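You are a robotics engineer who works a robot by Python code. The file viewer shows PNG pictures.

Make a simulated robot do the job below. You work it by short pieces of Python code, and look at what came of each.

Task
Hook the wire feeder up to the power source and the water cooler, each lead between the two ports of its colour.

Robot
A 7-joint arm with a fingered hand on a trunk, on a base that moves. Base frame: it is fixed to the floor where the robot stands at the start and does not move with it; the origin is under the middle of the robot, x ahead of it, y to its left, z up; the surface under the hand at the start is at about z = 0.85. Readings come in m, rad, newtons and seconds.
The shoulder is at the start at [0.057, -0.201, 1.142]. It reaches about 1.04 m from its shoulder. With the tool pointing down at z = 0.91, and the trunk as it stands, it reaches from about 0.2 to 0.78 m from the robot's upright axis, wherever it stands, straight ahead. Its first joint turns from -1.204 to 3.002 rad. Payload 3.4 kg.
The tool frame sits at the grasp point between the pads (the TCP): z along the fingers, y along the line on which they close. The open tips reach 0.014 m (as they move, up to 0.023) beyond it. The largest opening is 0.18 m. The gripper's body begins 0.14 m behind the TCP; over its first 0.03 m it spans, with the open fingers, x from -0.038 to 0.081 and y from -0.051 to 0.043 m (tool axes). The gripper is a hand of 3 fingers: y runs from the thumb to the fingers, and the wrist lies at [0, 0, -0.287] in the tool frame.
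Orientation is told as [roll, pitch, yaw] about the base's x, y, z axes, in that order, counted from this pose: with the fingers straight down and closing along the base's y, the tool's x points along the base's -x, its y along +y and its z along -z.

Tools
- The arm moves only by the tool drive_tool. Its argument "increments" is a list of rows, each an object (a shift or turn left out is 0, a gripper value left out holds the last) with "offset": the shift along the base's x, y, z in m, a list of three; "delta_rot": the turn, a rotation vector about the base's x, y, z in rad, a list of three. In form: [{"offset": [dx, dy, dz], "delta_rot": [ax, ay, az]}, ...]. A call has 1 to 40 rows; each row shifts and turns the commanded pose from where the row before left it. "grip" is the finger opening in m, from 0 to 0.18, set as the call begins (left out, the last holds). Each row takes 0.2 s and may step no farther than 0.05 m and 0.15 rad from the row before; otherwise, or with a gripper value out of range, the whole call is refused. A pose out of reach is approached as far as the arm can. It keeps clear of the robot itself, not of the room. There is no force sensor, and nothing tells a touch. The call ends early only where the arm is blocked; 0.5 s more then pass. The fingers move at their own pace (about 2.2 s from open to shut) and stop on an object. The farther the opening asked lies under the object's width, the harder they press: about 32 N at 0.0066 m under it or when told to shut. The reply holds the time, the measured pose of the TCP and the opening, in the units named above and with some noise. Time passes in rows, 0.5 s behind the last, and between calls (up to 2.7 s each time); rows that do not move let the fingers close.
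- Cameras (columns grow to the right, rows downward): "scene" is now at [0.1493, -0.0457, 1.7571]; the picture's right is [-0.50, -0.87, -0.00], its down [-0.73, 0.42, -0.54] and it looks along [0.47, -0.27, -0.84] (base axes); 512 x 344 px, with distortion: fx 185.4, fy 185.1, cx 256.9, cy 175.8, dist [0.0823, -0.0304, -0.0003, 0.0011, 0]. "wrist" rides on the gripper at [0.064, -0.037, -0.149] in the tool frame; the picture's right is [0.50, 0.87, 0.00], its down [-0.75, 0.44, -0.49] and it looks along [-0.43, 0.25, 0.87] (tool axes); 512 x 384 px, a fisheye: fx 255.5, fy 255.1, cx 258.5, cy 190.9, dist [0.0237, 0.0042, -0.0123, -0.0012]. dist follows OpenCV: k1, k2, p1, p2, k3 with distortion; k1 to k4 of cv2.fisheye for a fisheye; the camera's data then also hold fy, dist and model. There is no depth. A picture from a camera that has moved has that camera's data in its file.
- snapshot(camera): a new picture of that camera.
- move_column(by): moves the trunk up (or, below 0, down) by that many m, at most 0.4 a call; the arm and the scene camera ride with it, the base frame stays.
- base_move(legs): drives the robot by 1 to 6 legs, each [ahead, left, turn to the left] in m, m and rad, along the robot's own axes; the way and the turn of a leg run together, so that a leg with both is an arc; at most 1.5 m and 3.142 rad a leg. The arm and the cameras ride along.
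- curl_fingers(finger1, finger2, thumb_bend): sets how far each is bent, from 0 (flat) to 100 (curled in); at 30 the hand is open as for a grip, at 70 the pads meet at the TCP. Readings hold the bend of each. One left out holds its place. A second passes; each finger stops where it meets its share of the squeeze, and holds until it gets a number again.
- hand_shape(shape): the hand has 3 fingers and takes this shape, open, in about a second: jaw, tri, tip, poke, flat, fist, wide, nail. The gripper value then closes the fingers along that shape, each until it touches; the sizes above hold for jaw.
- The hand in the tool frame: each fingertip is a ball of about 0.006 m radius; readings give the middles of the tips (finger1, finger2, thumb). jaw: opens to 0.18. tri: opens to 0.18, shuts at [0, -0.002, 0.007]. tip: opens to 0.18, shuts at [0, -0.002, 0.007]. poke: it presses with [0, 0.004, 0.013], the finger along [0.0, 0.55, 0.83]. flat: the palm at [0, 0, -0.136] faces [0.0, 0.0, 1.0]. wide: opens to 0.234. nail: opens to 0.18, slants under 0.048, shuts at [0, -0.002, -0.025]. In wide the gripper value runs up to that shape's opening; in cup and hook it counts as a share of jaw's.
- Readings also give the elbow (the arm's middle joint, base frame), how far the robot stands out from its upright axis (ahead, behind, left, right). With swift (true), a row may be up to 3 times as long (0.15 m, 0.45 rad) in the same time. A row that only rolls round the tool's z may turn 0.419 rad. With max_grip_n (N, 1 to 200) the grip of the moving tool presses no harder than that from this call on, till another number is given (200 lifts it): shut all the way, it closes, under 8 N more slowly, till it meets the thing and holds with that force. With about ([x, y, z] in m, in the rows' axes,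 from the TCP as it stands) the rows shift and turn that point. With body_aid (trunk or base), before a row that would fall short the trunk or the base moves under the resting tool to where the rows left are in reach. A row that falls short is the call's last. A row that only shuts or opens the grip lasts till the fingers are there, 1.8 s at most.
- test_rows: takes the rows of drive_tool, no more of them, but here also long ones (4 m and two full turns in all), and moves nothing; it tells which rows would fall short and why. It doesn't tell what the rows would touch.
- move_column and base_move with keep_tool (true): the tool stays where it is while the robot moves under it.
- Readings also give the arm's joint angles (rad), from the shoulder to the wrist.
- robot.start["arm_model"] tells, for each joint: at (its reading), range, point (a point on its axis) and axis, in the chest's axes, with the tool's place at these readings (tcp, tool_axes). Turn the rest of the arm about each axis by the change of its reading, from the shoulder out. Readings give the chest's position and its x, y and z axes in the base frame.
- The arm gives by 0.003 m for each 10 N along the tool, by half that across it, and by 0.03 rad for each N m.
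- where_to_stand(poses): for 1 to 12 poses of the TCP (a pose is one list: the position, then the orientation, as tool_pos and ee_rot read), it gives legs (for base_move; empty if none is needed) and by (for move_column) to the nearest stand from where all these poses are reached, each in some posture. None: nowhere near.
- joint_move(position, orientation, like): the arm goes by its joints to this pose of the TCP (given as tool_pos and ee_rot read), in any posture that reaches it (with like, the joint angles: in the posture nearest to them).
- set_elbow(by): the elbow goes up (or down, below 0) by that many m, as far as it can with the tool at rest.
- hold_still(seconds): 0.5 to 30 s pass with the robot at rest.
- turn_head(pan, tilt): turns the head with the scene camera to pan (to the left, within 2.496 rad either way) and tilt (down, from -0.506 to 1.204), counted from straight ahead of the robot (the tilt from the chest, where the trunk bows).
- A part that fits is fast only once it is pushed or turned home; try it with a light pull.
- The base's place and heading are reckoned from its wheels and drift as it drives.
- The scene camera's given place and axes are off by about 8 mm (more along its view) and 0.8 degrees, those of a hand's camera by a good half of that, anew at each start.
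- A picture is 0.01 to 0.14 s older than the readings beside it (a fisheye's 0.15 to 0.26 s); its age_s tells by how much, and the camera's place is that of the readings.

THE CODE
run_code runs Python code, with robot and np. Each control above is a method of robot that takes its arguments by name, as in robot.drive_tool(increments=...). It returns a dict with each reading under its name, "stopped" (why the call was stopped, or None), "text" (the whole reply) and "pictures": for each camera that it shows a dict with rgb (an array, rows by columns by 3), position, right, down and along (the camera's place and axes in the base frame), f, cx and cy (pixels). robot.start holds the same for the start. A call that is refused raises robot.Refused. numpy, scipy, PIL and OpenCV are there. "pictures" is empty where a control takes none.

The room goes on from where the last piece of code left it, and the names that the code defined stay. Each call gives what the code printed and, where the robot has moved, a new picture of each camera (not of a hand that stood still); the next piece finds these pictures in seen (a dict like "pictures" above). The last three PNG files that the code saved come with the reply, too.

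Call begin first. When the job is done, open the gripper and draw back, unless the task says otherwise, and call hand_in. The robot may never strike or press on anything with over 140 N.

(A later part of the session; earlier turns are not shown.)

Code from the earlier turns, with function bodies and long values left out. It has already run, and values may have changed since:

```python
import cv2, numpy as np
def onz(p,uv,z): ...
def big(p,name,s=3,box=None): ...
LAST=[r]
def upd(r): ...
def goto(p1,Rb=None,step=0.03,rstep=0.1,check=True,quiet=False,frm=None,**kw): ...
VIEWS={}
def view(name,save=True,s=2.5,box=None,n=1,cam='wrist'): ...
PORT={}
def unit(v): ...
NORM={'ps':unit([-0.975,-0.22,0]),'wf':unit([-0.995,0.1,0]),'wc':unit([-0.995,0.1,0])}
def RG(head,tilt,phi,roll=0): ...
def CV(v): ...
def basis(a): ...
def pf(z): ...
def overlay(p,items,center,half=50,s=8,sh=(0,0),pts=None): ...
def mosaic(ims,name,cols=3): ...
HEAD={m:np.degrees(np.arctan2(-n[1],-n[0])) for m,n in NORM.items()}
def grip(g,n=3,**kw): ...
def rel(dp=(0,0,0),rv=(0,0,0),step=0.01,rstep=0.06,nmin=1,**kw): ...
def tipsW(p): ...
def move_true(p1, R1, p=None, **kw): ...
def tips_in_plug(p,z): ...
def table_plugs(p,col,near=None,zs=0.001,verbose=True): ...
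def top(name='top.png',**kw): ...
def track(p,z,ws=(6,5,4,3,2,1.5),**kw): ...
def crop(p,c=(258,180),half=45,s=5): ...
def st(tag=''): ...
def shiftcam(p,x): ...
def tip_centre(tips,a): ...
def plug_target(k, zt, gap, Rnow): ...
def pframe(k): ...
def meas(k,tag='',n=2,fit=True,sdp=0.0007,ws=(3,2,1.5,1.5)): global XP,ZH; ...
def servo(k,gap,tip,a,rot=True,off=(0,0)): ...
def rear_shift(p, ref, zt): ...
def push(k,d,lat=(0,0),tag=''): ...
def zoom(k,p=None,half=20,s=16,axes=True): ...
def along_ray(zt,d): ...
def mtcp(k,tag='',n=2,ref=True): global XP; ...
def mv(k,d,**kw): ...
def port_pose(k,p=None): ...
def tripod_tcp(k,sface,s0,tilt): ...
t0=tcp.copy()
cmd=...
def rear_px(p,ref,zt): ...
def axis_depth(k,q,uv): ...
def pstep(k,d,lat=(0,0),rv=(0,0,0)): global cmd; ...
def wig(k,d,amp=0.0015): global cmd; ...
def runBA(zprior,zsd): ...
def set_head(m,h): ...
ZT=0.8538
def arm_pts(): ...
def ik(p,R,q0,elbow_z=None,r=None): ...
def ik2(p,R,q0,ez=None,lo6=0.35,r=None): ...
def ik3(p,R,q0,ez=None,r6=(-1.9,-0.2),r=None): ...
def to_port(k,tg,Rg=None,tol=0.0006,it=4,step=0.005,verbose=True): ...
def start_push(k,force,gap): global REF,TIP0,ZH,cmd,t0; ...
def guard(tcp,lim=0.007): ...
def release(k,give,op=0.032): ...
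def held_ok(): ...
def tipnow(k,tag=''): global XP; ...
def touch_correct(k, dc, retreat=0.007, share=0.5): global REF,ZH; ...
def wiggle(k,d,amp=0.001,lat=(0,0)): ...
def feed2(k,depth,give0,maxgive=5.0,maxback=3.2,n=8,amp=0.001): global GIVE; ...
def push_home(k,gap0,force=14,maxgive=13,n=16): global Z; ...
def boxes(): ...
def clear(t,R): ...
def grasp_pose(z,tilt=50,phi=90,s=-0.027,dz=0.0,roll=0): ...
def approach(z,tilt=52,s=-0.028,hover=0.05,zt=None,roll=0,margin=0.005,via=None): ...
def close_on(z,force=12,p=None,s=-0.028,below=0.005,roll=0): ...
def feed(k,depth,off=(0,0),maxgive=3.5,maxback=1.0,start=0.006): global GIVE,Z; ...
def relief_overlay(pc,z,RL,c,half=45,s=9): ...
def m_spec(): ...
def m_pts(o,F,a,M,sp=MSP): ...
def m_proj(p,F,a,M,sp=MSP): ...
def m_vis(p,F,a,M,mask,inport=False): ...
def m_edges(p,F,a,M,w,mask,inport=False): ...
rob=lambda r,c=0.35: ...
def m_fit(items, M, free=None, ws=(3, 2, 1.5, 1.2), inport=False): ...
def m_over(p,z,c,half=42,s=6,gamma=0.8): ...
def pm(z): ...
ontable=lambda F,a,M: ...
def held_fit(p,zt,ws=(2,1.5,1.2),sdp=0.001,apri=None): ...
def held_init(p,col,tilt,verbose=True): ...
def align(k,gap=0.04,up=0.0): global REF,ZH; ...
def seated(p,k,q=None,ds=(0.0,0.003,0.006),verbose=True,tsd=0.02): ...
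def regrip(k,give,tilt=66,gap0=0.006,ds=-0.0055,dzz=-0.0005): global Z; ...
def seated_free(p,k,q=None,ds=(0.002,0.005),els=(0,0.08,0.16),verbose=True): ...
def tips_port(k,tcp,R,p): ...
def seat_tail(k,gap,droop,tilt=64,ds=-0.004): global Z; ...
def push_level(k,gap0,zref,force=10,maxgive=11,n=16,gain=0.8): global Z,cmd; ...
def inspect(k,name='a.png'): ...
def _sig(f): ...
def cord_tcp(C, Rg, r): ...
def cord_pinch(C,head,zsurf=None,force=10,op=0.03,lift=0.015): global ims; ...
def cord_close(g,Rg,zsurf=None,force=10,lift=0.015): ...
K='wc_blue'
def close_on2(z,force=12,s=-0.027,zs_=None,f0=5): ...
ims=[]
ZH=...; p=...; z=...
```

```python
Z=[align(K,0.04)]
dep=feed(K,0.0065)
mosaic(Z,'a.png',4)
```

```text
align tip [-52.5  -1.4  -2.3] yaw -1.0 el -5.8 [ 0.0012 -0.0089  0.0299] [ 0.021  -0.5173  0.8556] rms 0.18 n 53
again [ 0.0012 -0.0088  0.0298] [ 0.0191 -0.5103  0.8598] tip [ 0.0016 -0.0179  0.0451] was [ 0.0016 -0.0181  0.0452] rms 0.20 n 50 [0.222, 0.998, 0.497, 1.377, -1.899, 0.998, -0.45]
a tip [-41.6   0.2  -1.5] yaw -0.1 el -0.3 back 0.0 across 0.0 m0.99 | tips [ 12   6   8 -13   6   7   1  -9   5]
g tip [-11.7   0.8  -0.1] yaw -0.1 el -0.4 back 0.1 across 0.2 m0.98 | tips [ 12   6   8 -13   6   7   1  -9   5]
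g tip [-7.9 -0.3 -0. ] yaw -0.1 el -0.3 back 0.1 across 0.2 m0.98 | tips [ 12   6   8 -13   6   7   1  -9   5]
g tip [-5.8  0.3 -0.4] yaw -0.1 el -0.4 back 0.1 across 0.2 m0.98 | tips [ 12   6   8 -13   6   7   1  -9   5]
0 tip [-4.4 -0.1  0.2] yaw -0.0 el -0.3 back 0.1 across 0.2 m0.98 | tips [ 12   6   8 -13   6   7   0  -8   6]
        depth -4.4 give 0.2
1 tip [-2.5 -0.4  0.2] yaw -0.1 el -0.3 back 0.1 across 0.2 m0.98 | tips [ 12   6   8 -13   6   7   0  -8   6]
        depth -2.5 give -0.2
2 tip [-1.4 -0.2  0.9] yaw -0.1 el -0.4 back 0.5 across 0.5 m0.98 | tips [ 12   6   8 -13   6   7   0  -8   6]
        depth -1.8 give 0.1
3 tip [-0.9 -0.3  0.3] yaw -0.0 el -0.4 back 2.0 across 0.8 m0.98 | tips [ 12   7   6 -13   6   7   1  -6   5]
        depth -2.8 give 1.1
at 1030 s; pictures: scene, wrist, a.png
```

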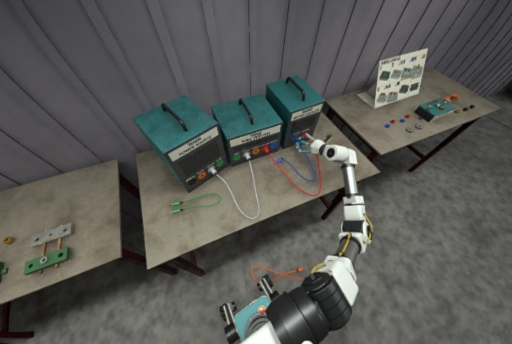

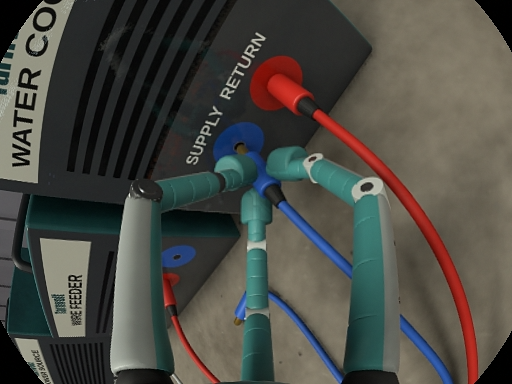

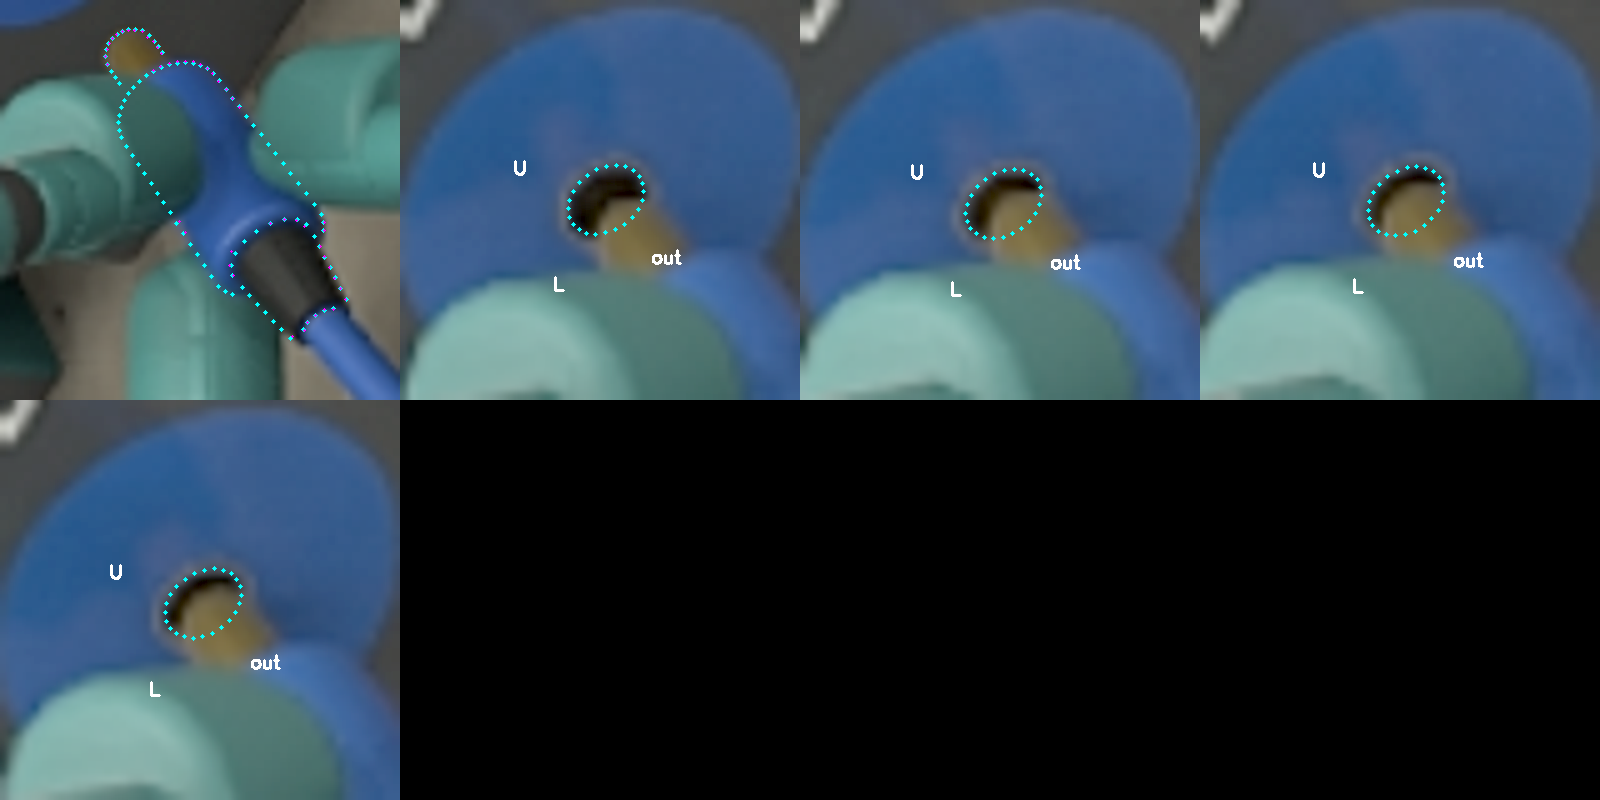

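```python
mv(K,[-0.016,0,0],step=0.003)
p=view('_i',False,n=5); z,zt=held_fit(p,ZH); print(zt['F'],zt['a'],z['rms'],z['n'],'was',ZH['F'],ZH['a'],np.round(np.array(p['r']['fingertips'])*1000,1).ravel())
mosaic([m_over(CV(p),z,(255,178),40,6)],'a.png')
```

```text
[ 0.0007 -0.0079  0.0305] [ 0.0152 -0.5046  0.8632] 0.24101664197242326 50 was [ 0.0012 -0.0088  0.0299] [ 0.02   -0.5138  0.8577] [ 12.7   5.6   7.1 -13.    5.6   7.1  -0.3  -7.8   6. ]
at 1032 s; pictures: scene, wrist, a.png
```

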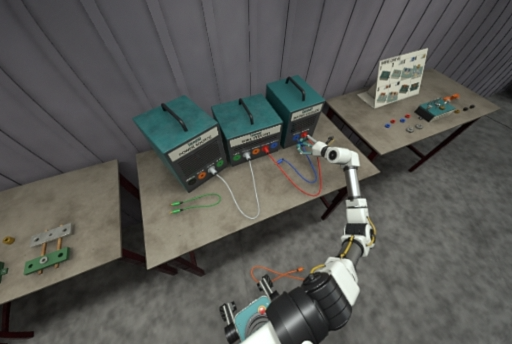

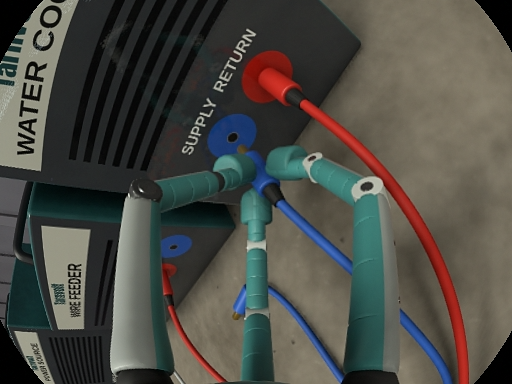

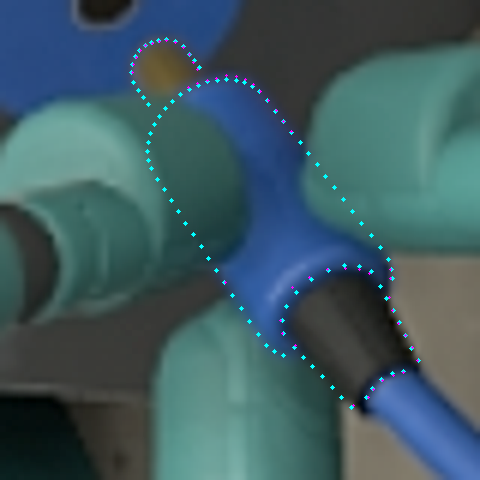

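```python
def bias(zt,d,share=0.5):
    z2=along_ray(zt,d); newtip=z2['F']+z2['a']*z2['D'][3]
    G=zt['F']-zt['a']*0.024; G=G+(z2['F']-zt['F'])*share
    a=unit(newtip-G); return dict(zt,a=a,F=newtip-a*zt['D'][3])
REF=p; ZH=bias(zt,0.0019,0.7)
tip,s=tipnow(K,'cor'); a=pframe(K)@port_pose(K,VIEWS['_i'])[1]@ZH['a']; servo(K,0.008,tip,a)
Z=[]; dep=feed(K,0.0065)
mosaic(Z,'a.png',4)
```

```text
cor tip [-13.7   1.1  -2.6] yaw 0.5 el -1.6 back 0.0 across 0.0 m1.00 | tips [ 13   6   7 -13   6   7   0  -8   6]
a tip [-8.7  0.3  0.4] yaw 0.0 el 0.0 back 0.0 across 0.0 m1.00 | tips [ 13   6   7 -13   6   7   0  -8   6]
g tip [-5.  -0.1 -0.6] yaw 0.0 el -0.1 back 0.0 across 0.0 m0.99 | tips [ 13   6   7 -13   6   7   0  -8   6]
0 tip [-5.  -0.1 -0.5] yaw 0.0 el -0.1 back 0.0 across 0.0 m0.99 | tips [ 13   6   7 -13   6   7   0  -8   6]
        depth -5.0 give 1.5
1 tip [-2.9 -0.2  0.4] yaw 0.1 el -0.1 back 0.0 across 0.0 m0.99 | tips [ 13   6   7 -13   6   8   0  -8   7]
        depth -2.9 give 0.9
2 tip [-0.7 -0.3  0.1] yaw 0.1 el 0.0 back -0.4 across 0.3 m0.99 | tips [ 13   6   7 -12   7   7   0  -8   7]
        depth -0.4 give 0.2
3 tip [ 0.1 -0.2 -0.1] yaw 0.1 el -0.1 back -0.4 across 0.3 m0.99 | tips [ 13   6   7 -12   7   7   0  -8   7]
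        depth 0.4 give 0.9
4 tip [ 1.6  0.1 -0.3] yaw 0.0 el -0.2 back 0.4 across 0.6 m0.99 | tips [ 13   6   7 -13   7   8   0  -6   6]
        depth 1.3 give 0.9
5 tip [ 2.5 -0.4 -0.4] yaw 0.0 el -0.1 back 0.6 across 1.0 m0.99 | tips [ 13   6   7 -13   7   8   0  -6   6]
        depth 1.9 give 1.5
6 tip [ 3.8  0.4 -0.1] yaw 0.0 el 0.0 back 0.4 across 0.6 m0.99 | tips [ 13   6   7 -13   7   8   0  -8   6]
        depth 3.4 give 1.7
7 tip [5.2 0.2 0.7] yaw 0.0 el -0.1 back 0.6 across 0.5 m0.99 | tips [ 13   6   7 -13   7   8   0  -8   6]
        depth 4.6 give 1.8
8 tip [ 6.3 -0.   1.1] yaw -0.0 el -0.1 back 0.9 across 1.1 m0.99 | tips [ 13   6   7 -12   7   7   1  -7   7]
        depth 5.4 give 2.2
9 tip [ 7.6 -0.1  0.4] yaw 0.1 el 0.0 back 1.5 across 1.6 m0.99 | tips [ 12   6   7 -12   7   7   0  -6   6]
        depth 6.1 give 2.4
at 1046 s; pictures: scene, wrist, a.png
```

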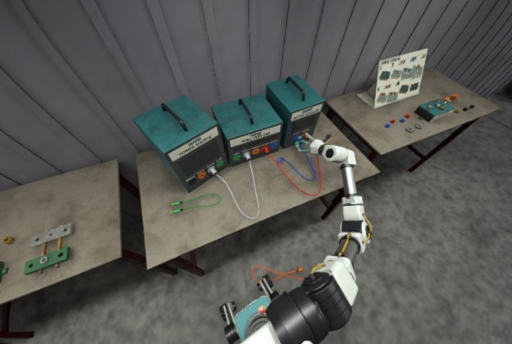

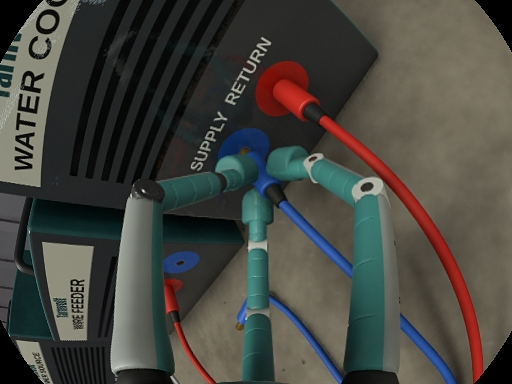

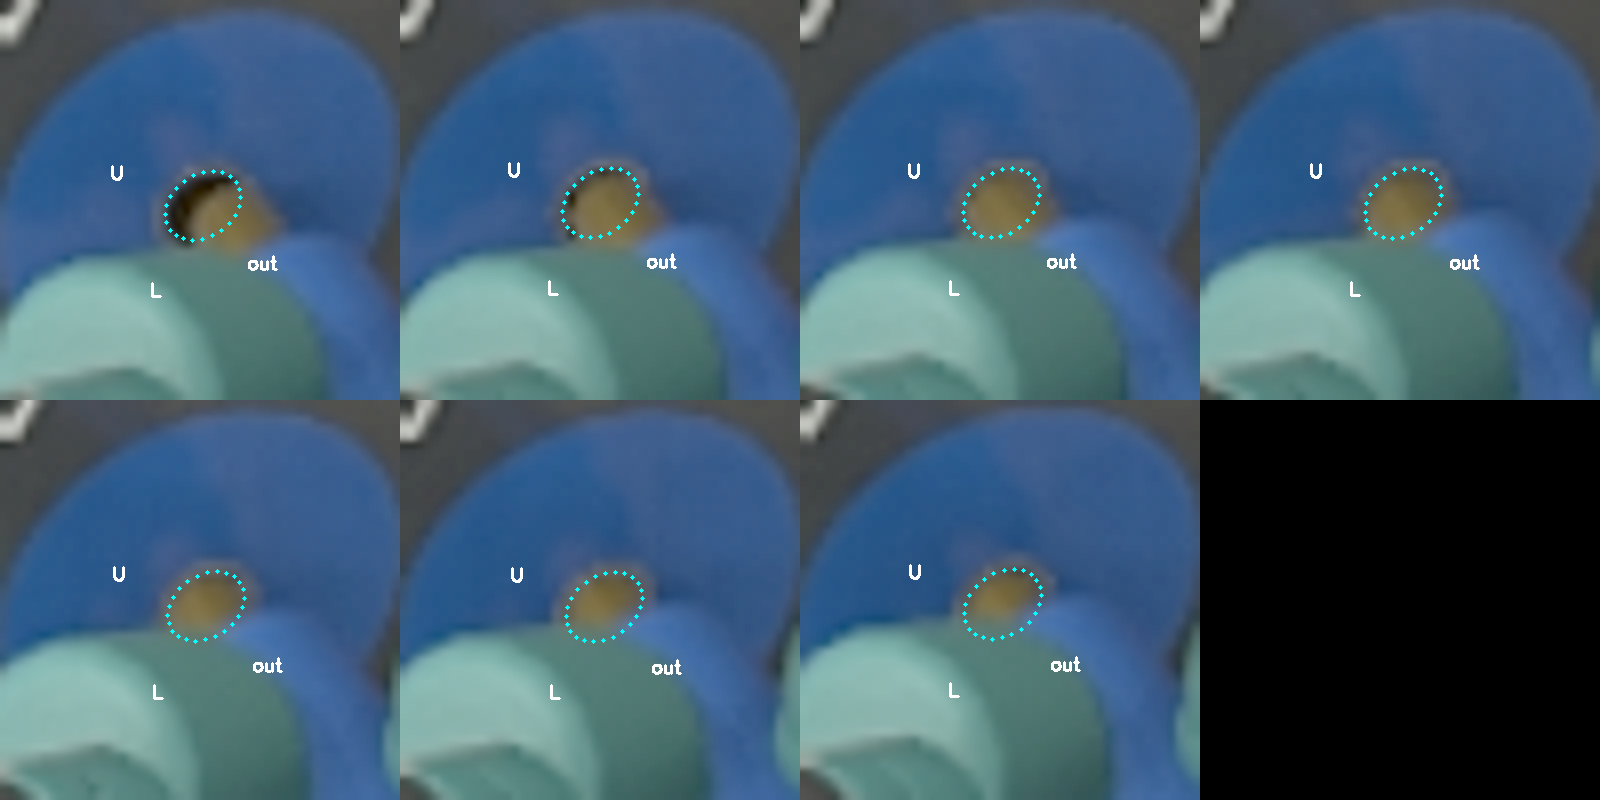

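```python
dep=feed2(K,0.0108,GIVE,maxgive=5.0,maxback=3.2,n=6)
p=view('_i',False,n=3); z,q=seated_free(p,K,ds=(0.005,0.008),els=(0,0.05))
mosaic([zoom(K,s=8,half=25),m_over(q,z,(255,170),40,5)],'a.png',4)
```

```text
s tip [ 7.5 -0.1  0.3] yaw 0.1 el 0.0 back 1.5 across 1.6 m0.99 | tips [ 12   6   7 -12   7   7   0  -6   6]
0 tip [ 9.6 -0.1  0.3] yaw 0.1 el 0.0 back 1.5 across 1.2 m0.99 | tips [ 12   6   7 -12   7   7   0  -6   6]
        depth 8.1 give 1.8
1 tip [11.  -0.1  1.1] yaw 0.0 el -0.1 back 1.7 across 1.1 m0.99 | tips [ 12   6   7 -12   7   7   0  -6   6]
        depth 9.3 give 1.9
2 tip [12.2 -0.5  1. ] yaw 0.1 el 0.1 back 1.5 across 1.2 m0.99 | tips [ 12   6   7 -12   7   7   0  -6   6]
        depth 10.7 give 2.2
3 tip [13.3 -0.2  0.6] yaw -0.0 el -0.1 back 2.0 across 1.5 m0.99 | tips [ 12   6   7 -12   7   7   0  -6   6]
        depth 11.3 give 2.6
wc_blue front face [-5.53  0.27  0.11] rear [-40.99   0.55  -2.2 ] rms 0.22 33
at 1058 s; pictures: scene, wrist, a.png
```

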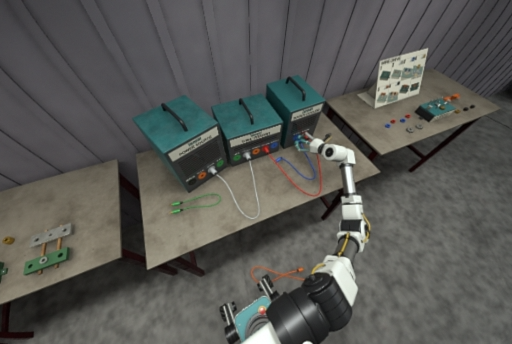

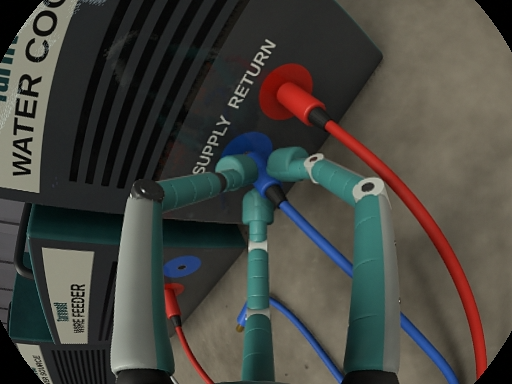

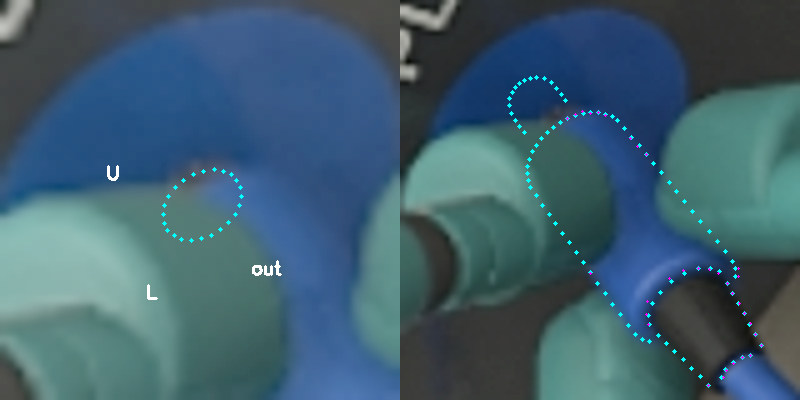

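```python
gap=regrip(K,GIVE,tilt=65); print(gap)
if gap is not None:
    tcp,R,q,p=port_pose(K); print(np.round(tips_port(K,tcp,R,p)*1000,1).ravel())
mosaic(Z,'a.png')
```

```text
wc_blue front face [-6.21 -0.1   0.26] rear [-41.71  -0.01  -1.43] rms 0.2 72
to_port [-53.6   0.    2.5] -> [-53.6   0.4   2.6]
wc_blue front face [-5.76 -0.    0.21] rear [-41.25   0.33  -1.6 ] rms 0.25 63
tips [  9.9   5.2   7.3  -8.6   3.4   7.5  -0.1 -13.4   6.5] [0.309, 0.925, 0.44, 1.307, -1.897, 0.869, -0.536]
0.006208262926965587
[-49.1  -9.4  -5.  -48.1   9.1  -3.4 -42.    0.5  12.3]
at 1069 s; pictures: scene, wrist, a.png
```

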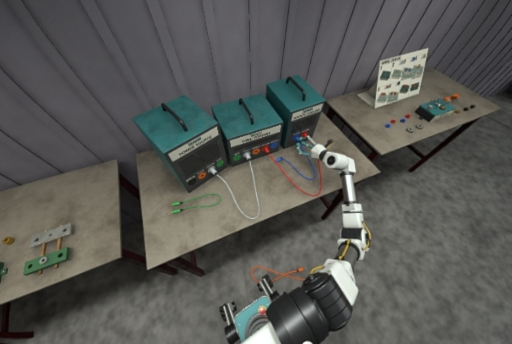

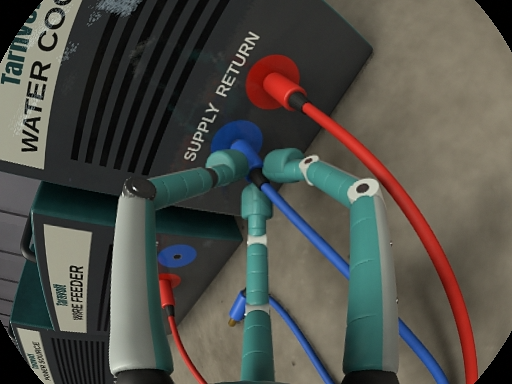

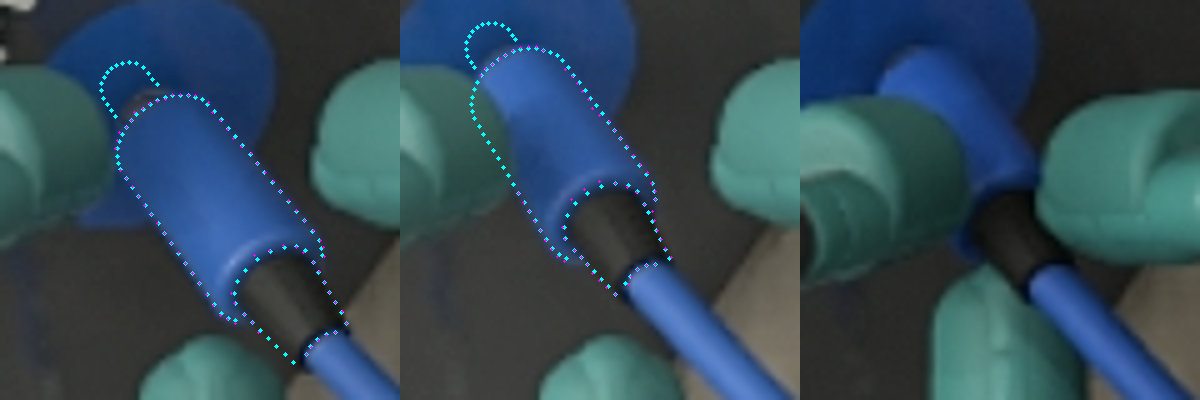

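```python
def push_level2(k,gap0,zref,force=12,maxgive=11,n=16,gain=0.6):
    global Z,cmd
    start_push(k,force,gap0); Z=[]; lat=np.zeros(2); give=0; hits=0
    for i in range(n):
        tcp,give,gap=pstep(k,0.002 if i else 0,lat)
        p=VIEWS['_i']; _,R,q,_=port_pose(k,p); T=tips_port(k,tcp,R,p)
        e=np.array([T[:2,1].mean(),T[:2,2].mean()*0.5+T[2,2]*0.5-zref]); lat=-gain*np.clip(e,-0.0015,0.0015)
        print('        tips in port',np.round(T*1000,1).ravel(),'err',np.round(e*1000,1))
        if i%2==0: Z.append(crop(p,(255,170),40,4))
        Tt=np.array(LAST[0]['fingertips'])
        if np.abs(Tt-TIP0).max()>0.007 or np.abs(tcp-t0)[1:].max()>0.006: print('GUARD'); break
        if gap<0.8: hits+=1
        if give>maxgive or (hits>=2 and give>7.5): break
    Z.append(crop(p,(255,170),40,4))
    return give,gap
give,gap=push_level2(K,0.006,0.0043)
mosaic(Z,'a.png',4)
```

```text
cmd   0.0 tcp [-53.    0.5   2.9] give  -0.0 gap  6.26 side -0.1 | tips [  8   5   7  -8   5   7   0 -12   6]
        tips in port [-49.1  -8.   -4.8 -48.9   8.5  -4.9 -42.8   0.3  10.9] err [ 0.3 -1.3]
cmd   2.0 tcp [-52.5   0.7   3.5] give   1.5 gap  6.16 side -0.2 | tips [  9   7   8  -7   7   7   0 -12   6]
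        tips in port [-48.5  -8.3  -6.  -48.8   8.   -5.7 -42.3   0.5  11.5] err [-0.1 -1.5]
cmd   4.0 tcp [-51.5   0.3   4.3] give   2.5 gap  5.77 side -0.4 | tips [  9   8   7  -7   7   7   1 -11   5]
        tips in port [-48.2  -8.6  -5.7 -47.8   7.6  -4.9 -42.7  -0.5  11.9] err [-0.5 -1. ]
cmd   6.0 tcp [-51.    0.5   4.5] give   4.0 gap  5.83 side -0.3 | tips [  9   8   7  -7   8   7   1 -11   5]
        tips in port [-47.7  -8.3  -5.5 -47.7   7.7  -5.7 -42.1  -0.3  12. ] err [-0.3 -1.1]
cmd   8.0 tcp [-50.1   0.4   5.1] give   5.1 gap  4.92 side -0.4 | tips [  9   8   7  -7   8   7   0 -10   5]
        tips in port [-46.8  -8.4  -4.9 -46.8   7.6  -5.1 -41.    0.5  12.2] err [-0.4 -0.7]
cmd  10.0 tcp [-49.1   0.6   5.3] give   6.1 gap  4.47 side -0.4 | tips [  9  10   7  -7   8   7   0 -10   6]
        tips in port [-47.   -8.2  -6.5 -46.8   7.5  -5.2 -39.4   0.8  11.4] err [-0.4 -1.5]
cmd  12.0 tcp [-47.5   1.1   6.7] give   6.5 gap  2.50 side  0.5 | tips [  9  10   7  -7   8   7   0 -10   5]
        tips in port [-45.4  -7.8  -5.1 -45.1   7.9  -3.8 -38.7   0.5  14. ] err [0.  0.5]
cmd  14.0 tcp [-44.4   1.1   6.9] give   5.4 gap -0.93 side  0.8 | tips [  9   9   6  -7   8   7  -1 -10   6]
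        tips in port [-42.6  -8.1  -3.6 -42.    7.9  -3.5 -35.    1.8  13.4] err [-0.1  0.6]
cmd  16.0 tcp [-43.4   0.9   6.7] give   6.4 gap -1.64 side  0.5 | tips [  9   9   6  -7   8   7  -1 -10   6]
        tips in port [-41.6  -8.3  -3.9 -41.1   7.7  -3.8 -34.1   1.6  13.1] err [-0.3  0.4]
cmd  18.0 tcp [-42.9   0.8   7.3] give   8.0 gap -2.13 side  0.7 | tips [ 9  9  6 -7  8  7 -1 -9  5]
        tips in port [-41.2  -8.4  -3.3 -40.6   7.6  -3.2 -34.5   1.7  13.2] err [-0.4  0.7]
at 1084 s; pictures: scene, wrist, a.png
```

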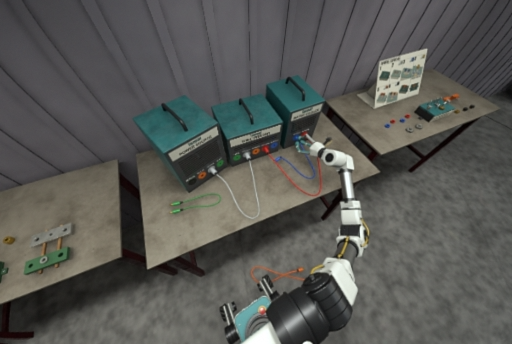

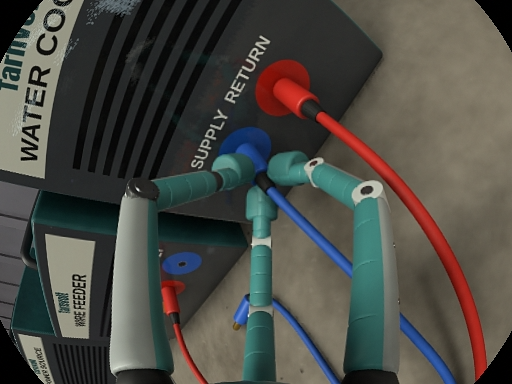

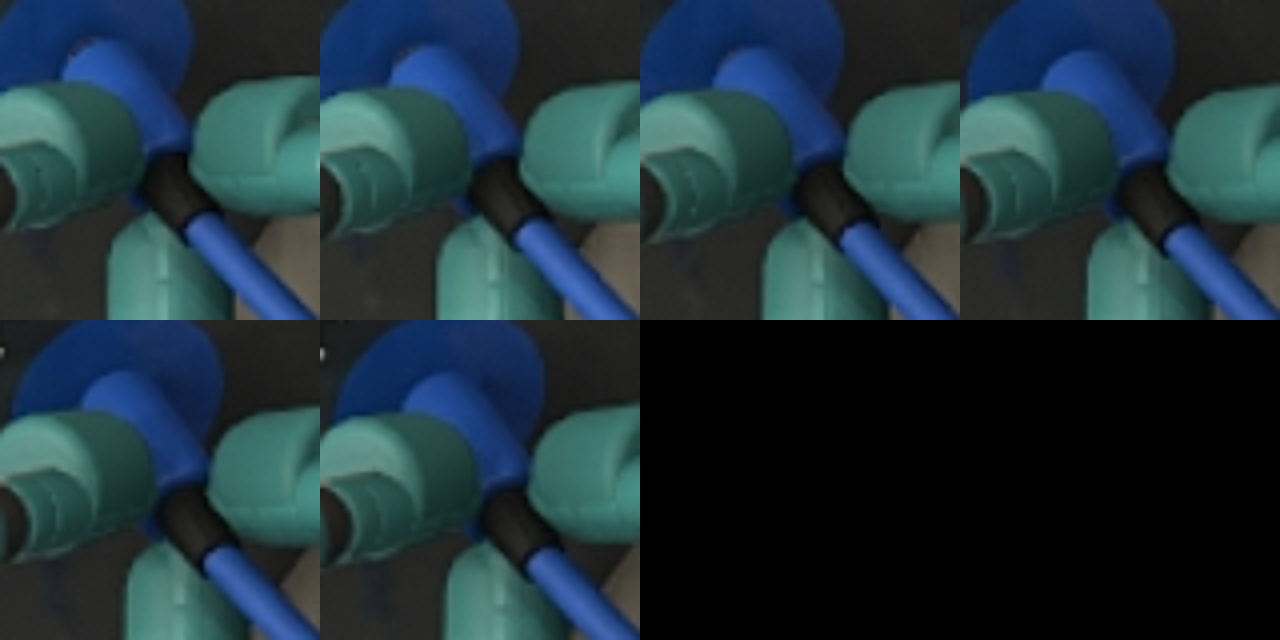

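```python
release(K,give,op=0.03); inspect(K)
grip(0.04)
goto([0.47,-0.56,0.97],RG(0,38,90),step=0.02,rstep=0.07)
p=view('b3',True,n=2); zs=table_plugs(p,'blue',near=(0.52,-0.51),zs=0.0003); top('top.png')
```

```text
wc_blue front face [ 0.05 -0.12  0.46] rear [-35.48   0.16  -0.34] rms 0.22 73
at [ 0.4694 -0.5606  0.9705] err mm [-0.6 -0.6  0.5] rot err [-0.002  0.004  0.   ] q [0.225, 1.255, 0.403, 1.649, -1.859, 1.417, -0.052]
at 1097 s; pictures: scene, wrist, a.png, b3.png, top.png
```

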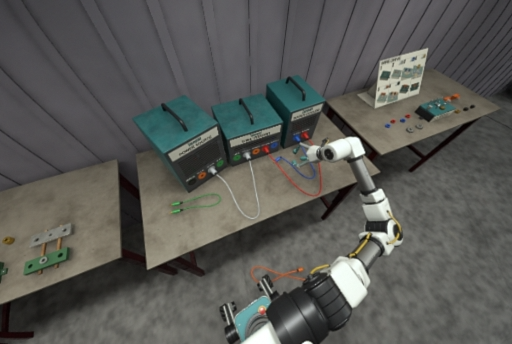

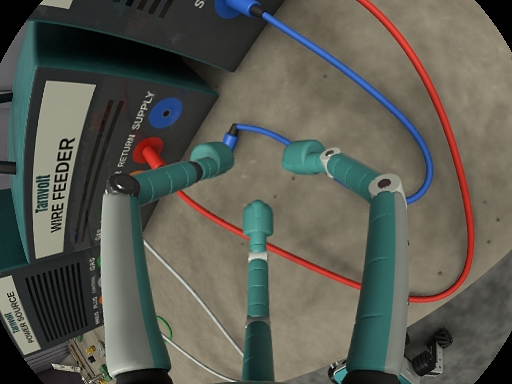

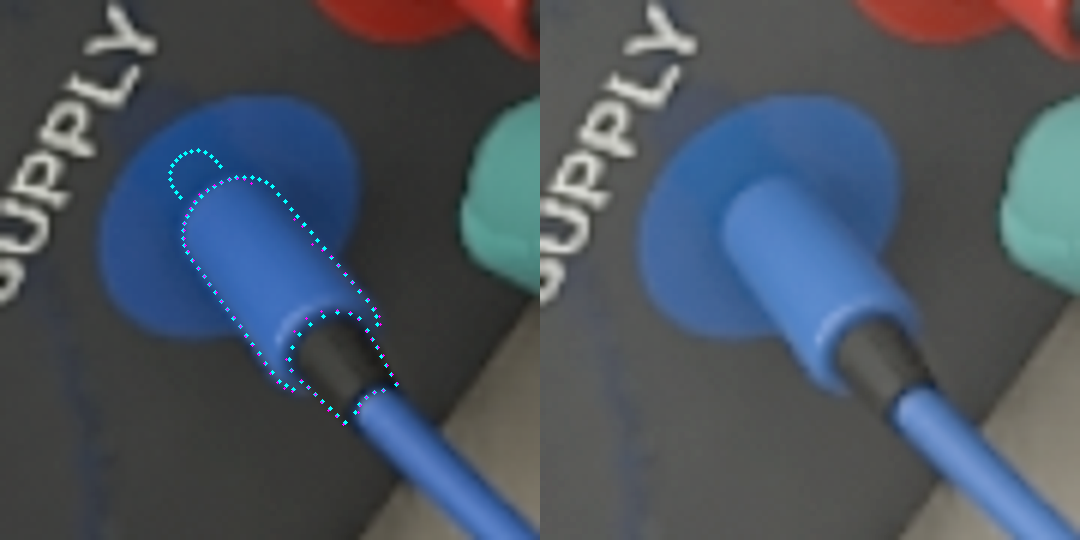

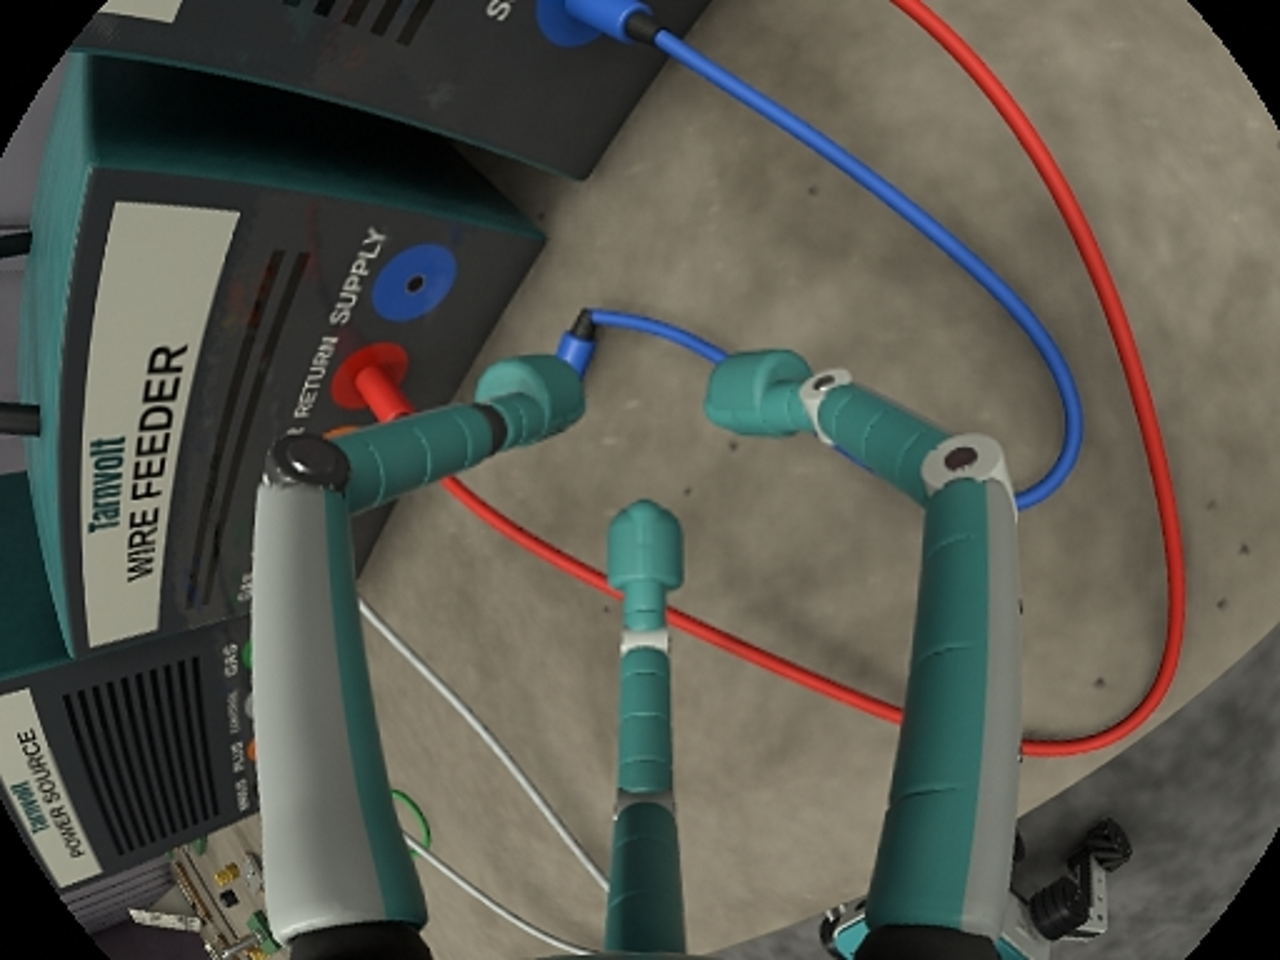

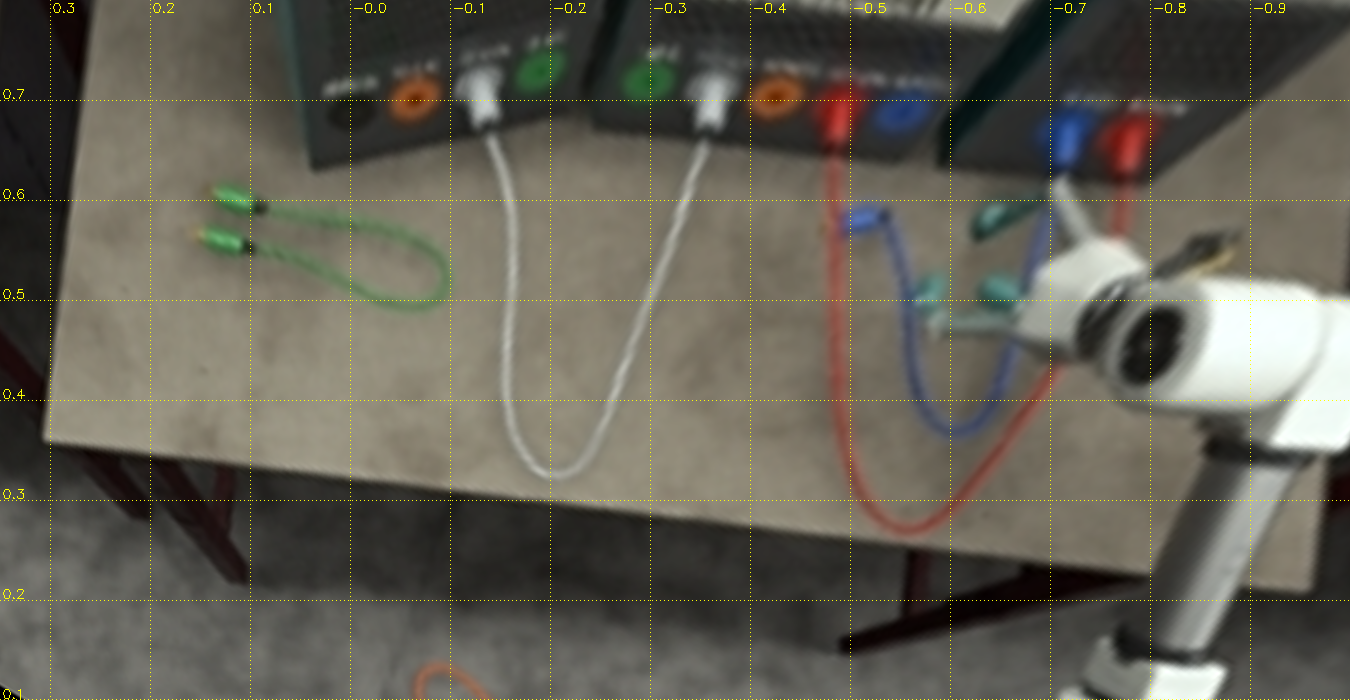

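```python
pc=CV(VIEWS['b3'])
pts=[onz(pc,np.array(uv)/2.5-0.3,ZT+h) for uv,h in [((590,317),0.0088),((640,324),0.007),((690,342),0.005),((722,357),0.004)]]
print(np.round(pts,4))
def pinch38(C,head,tilt=38,op=0.026):
    global ims
    Rg=RG(head,tilt,90); C=np.array([C[0],C[1],ZT+0.0043]); g=cord_tcp(C,Rg,0.012); print(g,clear(g,Rg)); ims=[]
    grip(op,max_grip_n=8)
    goto(g+[0,0,0.04],Rg,step=0.015,rstep=0.05,quiet=True)
    p=view('h',False); move_true(g+[0,0,0.014],Rg,p,step=0.006); p=st('hover')
    return p
def pinch38_close(p,force=8):
    tz=tipsW(p)[:2,2]; rel([0,0,ZT+0.0050-tz.min()],step=0.003); st('low')
    grip(0.012,max_grip_n=8); p=st('part')
    tz=tipsW(p)[:2,2]; rel([0,0,ZT+0.0040-tz.min()],step=0.003)
    grip(0.0,n=1,max_grip_n=force); p=st('shut')
    rel([-0.008,0,0.012],step=0.004); return st('lift')
d=pts[1]-pts[3]; hd=np.degrees(np.arctan2(d[1],d[0])); print(hd)
p=pinch38(pts[2],hd); mosaic(ims,'a.png')
```

```text
[[ 0.581  -0.5439  0.8626]
 [ 0.5551 -0.5566  0.8608]
 [ 0.5287 -0.5643  0.8588]
 [ 0.5118 -0.5679  0.8578]]
14.529108548449774
[ 0.5291 -0.5642  0.8673] (np.float64(0.028), ('table', 5))
hover tcp [ 0.5286 -0.5635  0.8823] tips [ 16.2  10.2   7.6 -16.5   9.2   7.    0.3 -20.6   7.1] tipz [0.8701 0.8711 0.8894] op 0.0269
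at 1102 s; pictures: scene, wrist, a.png
```

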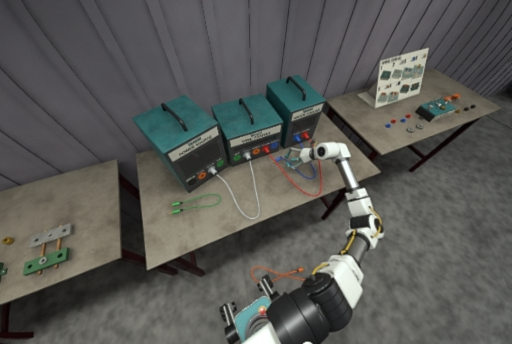

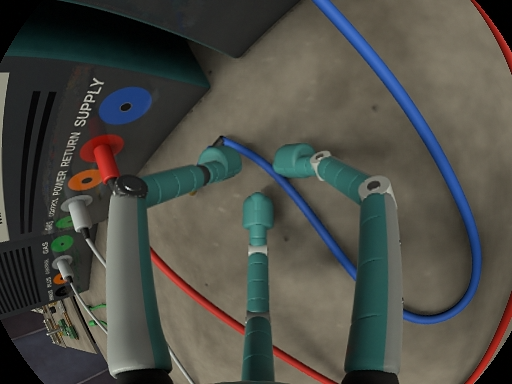

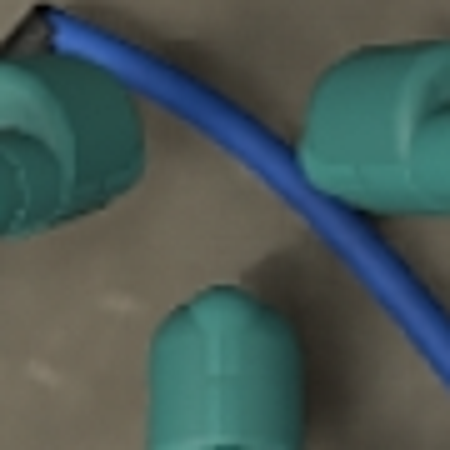

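```python
rel([0.014,0.003,0]); p=st('h'); p=pinch38_close(p); mosaic(ims,'a.png')
```

```text
h tcp [ 0.5441 -0.5599  0.8813] tips [ 16.2  10.2   7.6 -16.5   9.2   7.    0.3 -20.6   7.1] tipz [0.8691 0.8702 0.8884] op 0.0269
low tcp [ 0.5433 -0.5609  0.8717] tips [ 16.2  10.2   7.6 -16.5   9.2   7.    0.3 -20.6   7.1] tipz [0.8594 0.8606 0.8788] op 0.0269
part tcp [ 0.5432 -0.5609  0.8717] tips [ 11.5   6.1   6.7  -9.3   5.9   7.4  -0.6 -12.5   7.4] tipz [0.8626 0.8623 0.8736] op 0.0115
shut tcp [ 0.542  -0.561   0.8681] tips [ 7.2  2.7  8.2 -6.8  3.6  9.5  0.5 -3.   7.1] tipz [0.86   0.8585 0.8644] op 0.0
lift tcp [ 0.5356 -0.5615  0.8792] tips [ 7.3  4.1  7.9 -6.8  3.6  9.5 -0.9 -2.5  7.3] tipz [0.8704 0.8695 0.8749] op 0.0
at 1111 s; pictures: scene, wrist, a.png
```

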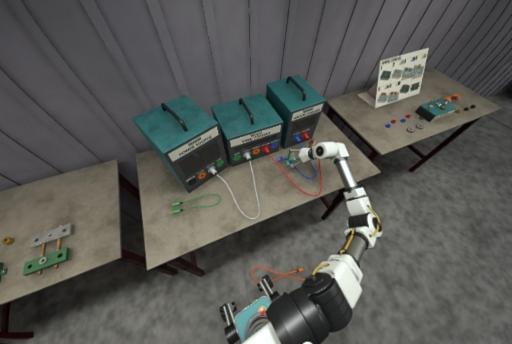

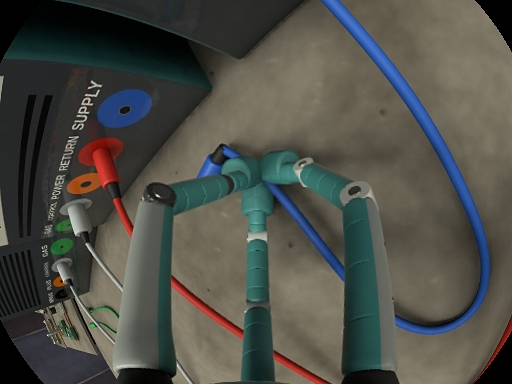

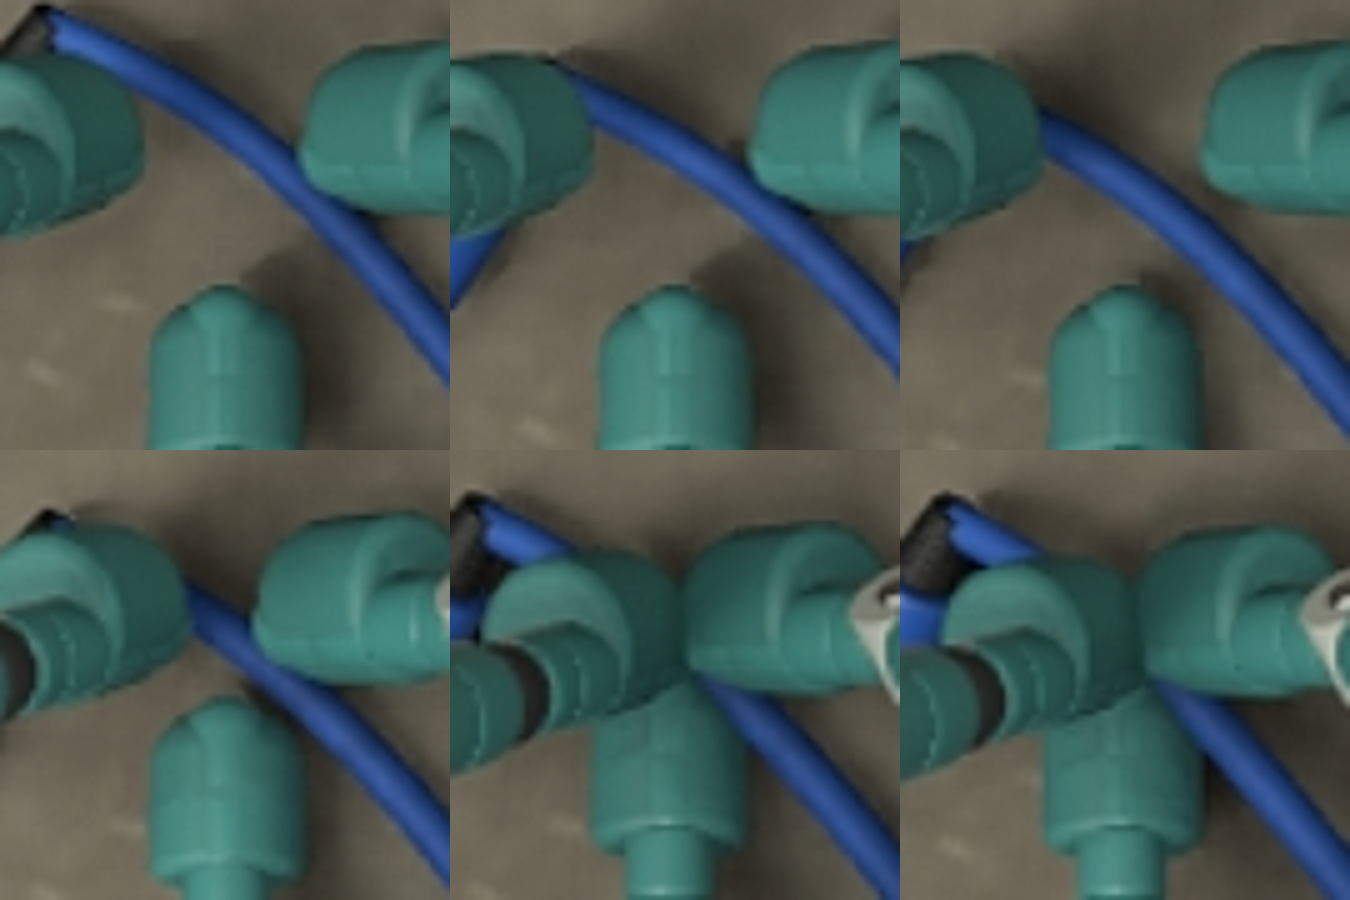

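```python
ims=[]
rel([0.0,-0.015,0.035],rv=[0,0,-0.12],step=0.006); rel([0.0,0.0,0.042],rv=[0,0,-0.12],step=0.006); upd(robot.hold_still(seconds=2)); p=st('hang'); big(p,'h.png',2)
rel([0.0,0,-0.020],step=0.005); st('a')
rel([-0.025,0,-0.012],step=0.005); st('b')
rel([-0.025,0,-0.02],step=0.005); st('c')
rel([-0.02,0,-0.027],step=0.005); st('d')
p=view('_s',False); rel([-0.008,0,ZT+0.0075-tipsW(p)[:2,2].mean()],step=0.004); p=st('e')
mosaic(ims,'a.png')
```

```text
hang tcp [ 0.5342 -0.5758  0.9557] tips [ 7.3  4.1  7.9 -6.6  4.   8.8 -0.9 -2.5  7.3] tipz [0.947  0.9463 0.9515] op 0.0
a tcp [ 0.5348 -0.5754  0.9361] tips [ 7.3  4.1  7.9 -6.3  4.   9.1 -0.9 -2.5  7.3] tipz [0.9273 0.9264 0.9318] op 0.0
b tcp [ 0.5087 -0.5765  0.9245] tips [ 7.3  4.1  7.9 -6.3  4.   9.1 -0.9 -2.5  7.3] tipz [0.9157 0.9148 0.9203] op 0.0
c tcp [ 0.4848 -0.576   0.9038] tips [ 7.3  4.1  7.9 -6.3  4.   9.1 -0.9 -2.5  7.3] tipz [0.895  0.8941 0.8995] op 0.0
d tcp [ 0.4636 -0.5768  0.8767] tips [ 7.3  4.1  7.9 -6.3  4.   9.1  0.4 -0.3  8.5] tipz [0.868  0.8671 0.8702] op 0.0
e tcp [ 0.4557 -0.5762  0.8705] tips [ 7.   2.4  8.  -6.3  4.   9.1  0.4 -0.3  8.5] tipz [0.8627 0.8608 0.8639] op 0.0
at 1129 s; pictures: scene, wrist, h.png, a.png
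```

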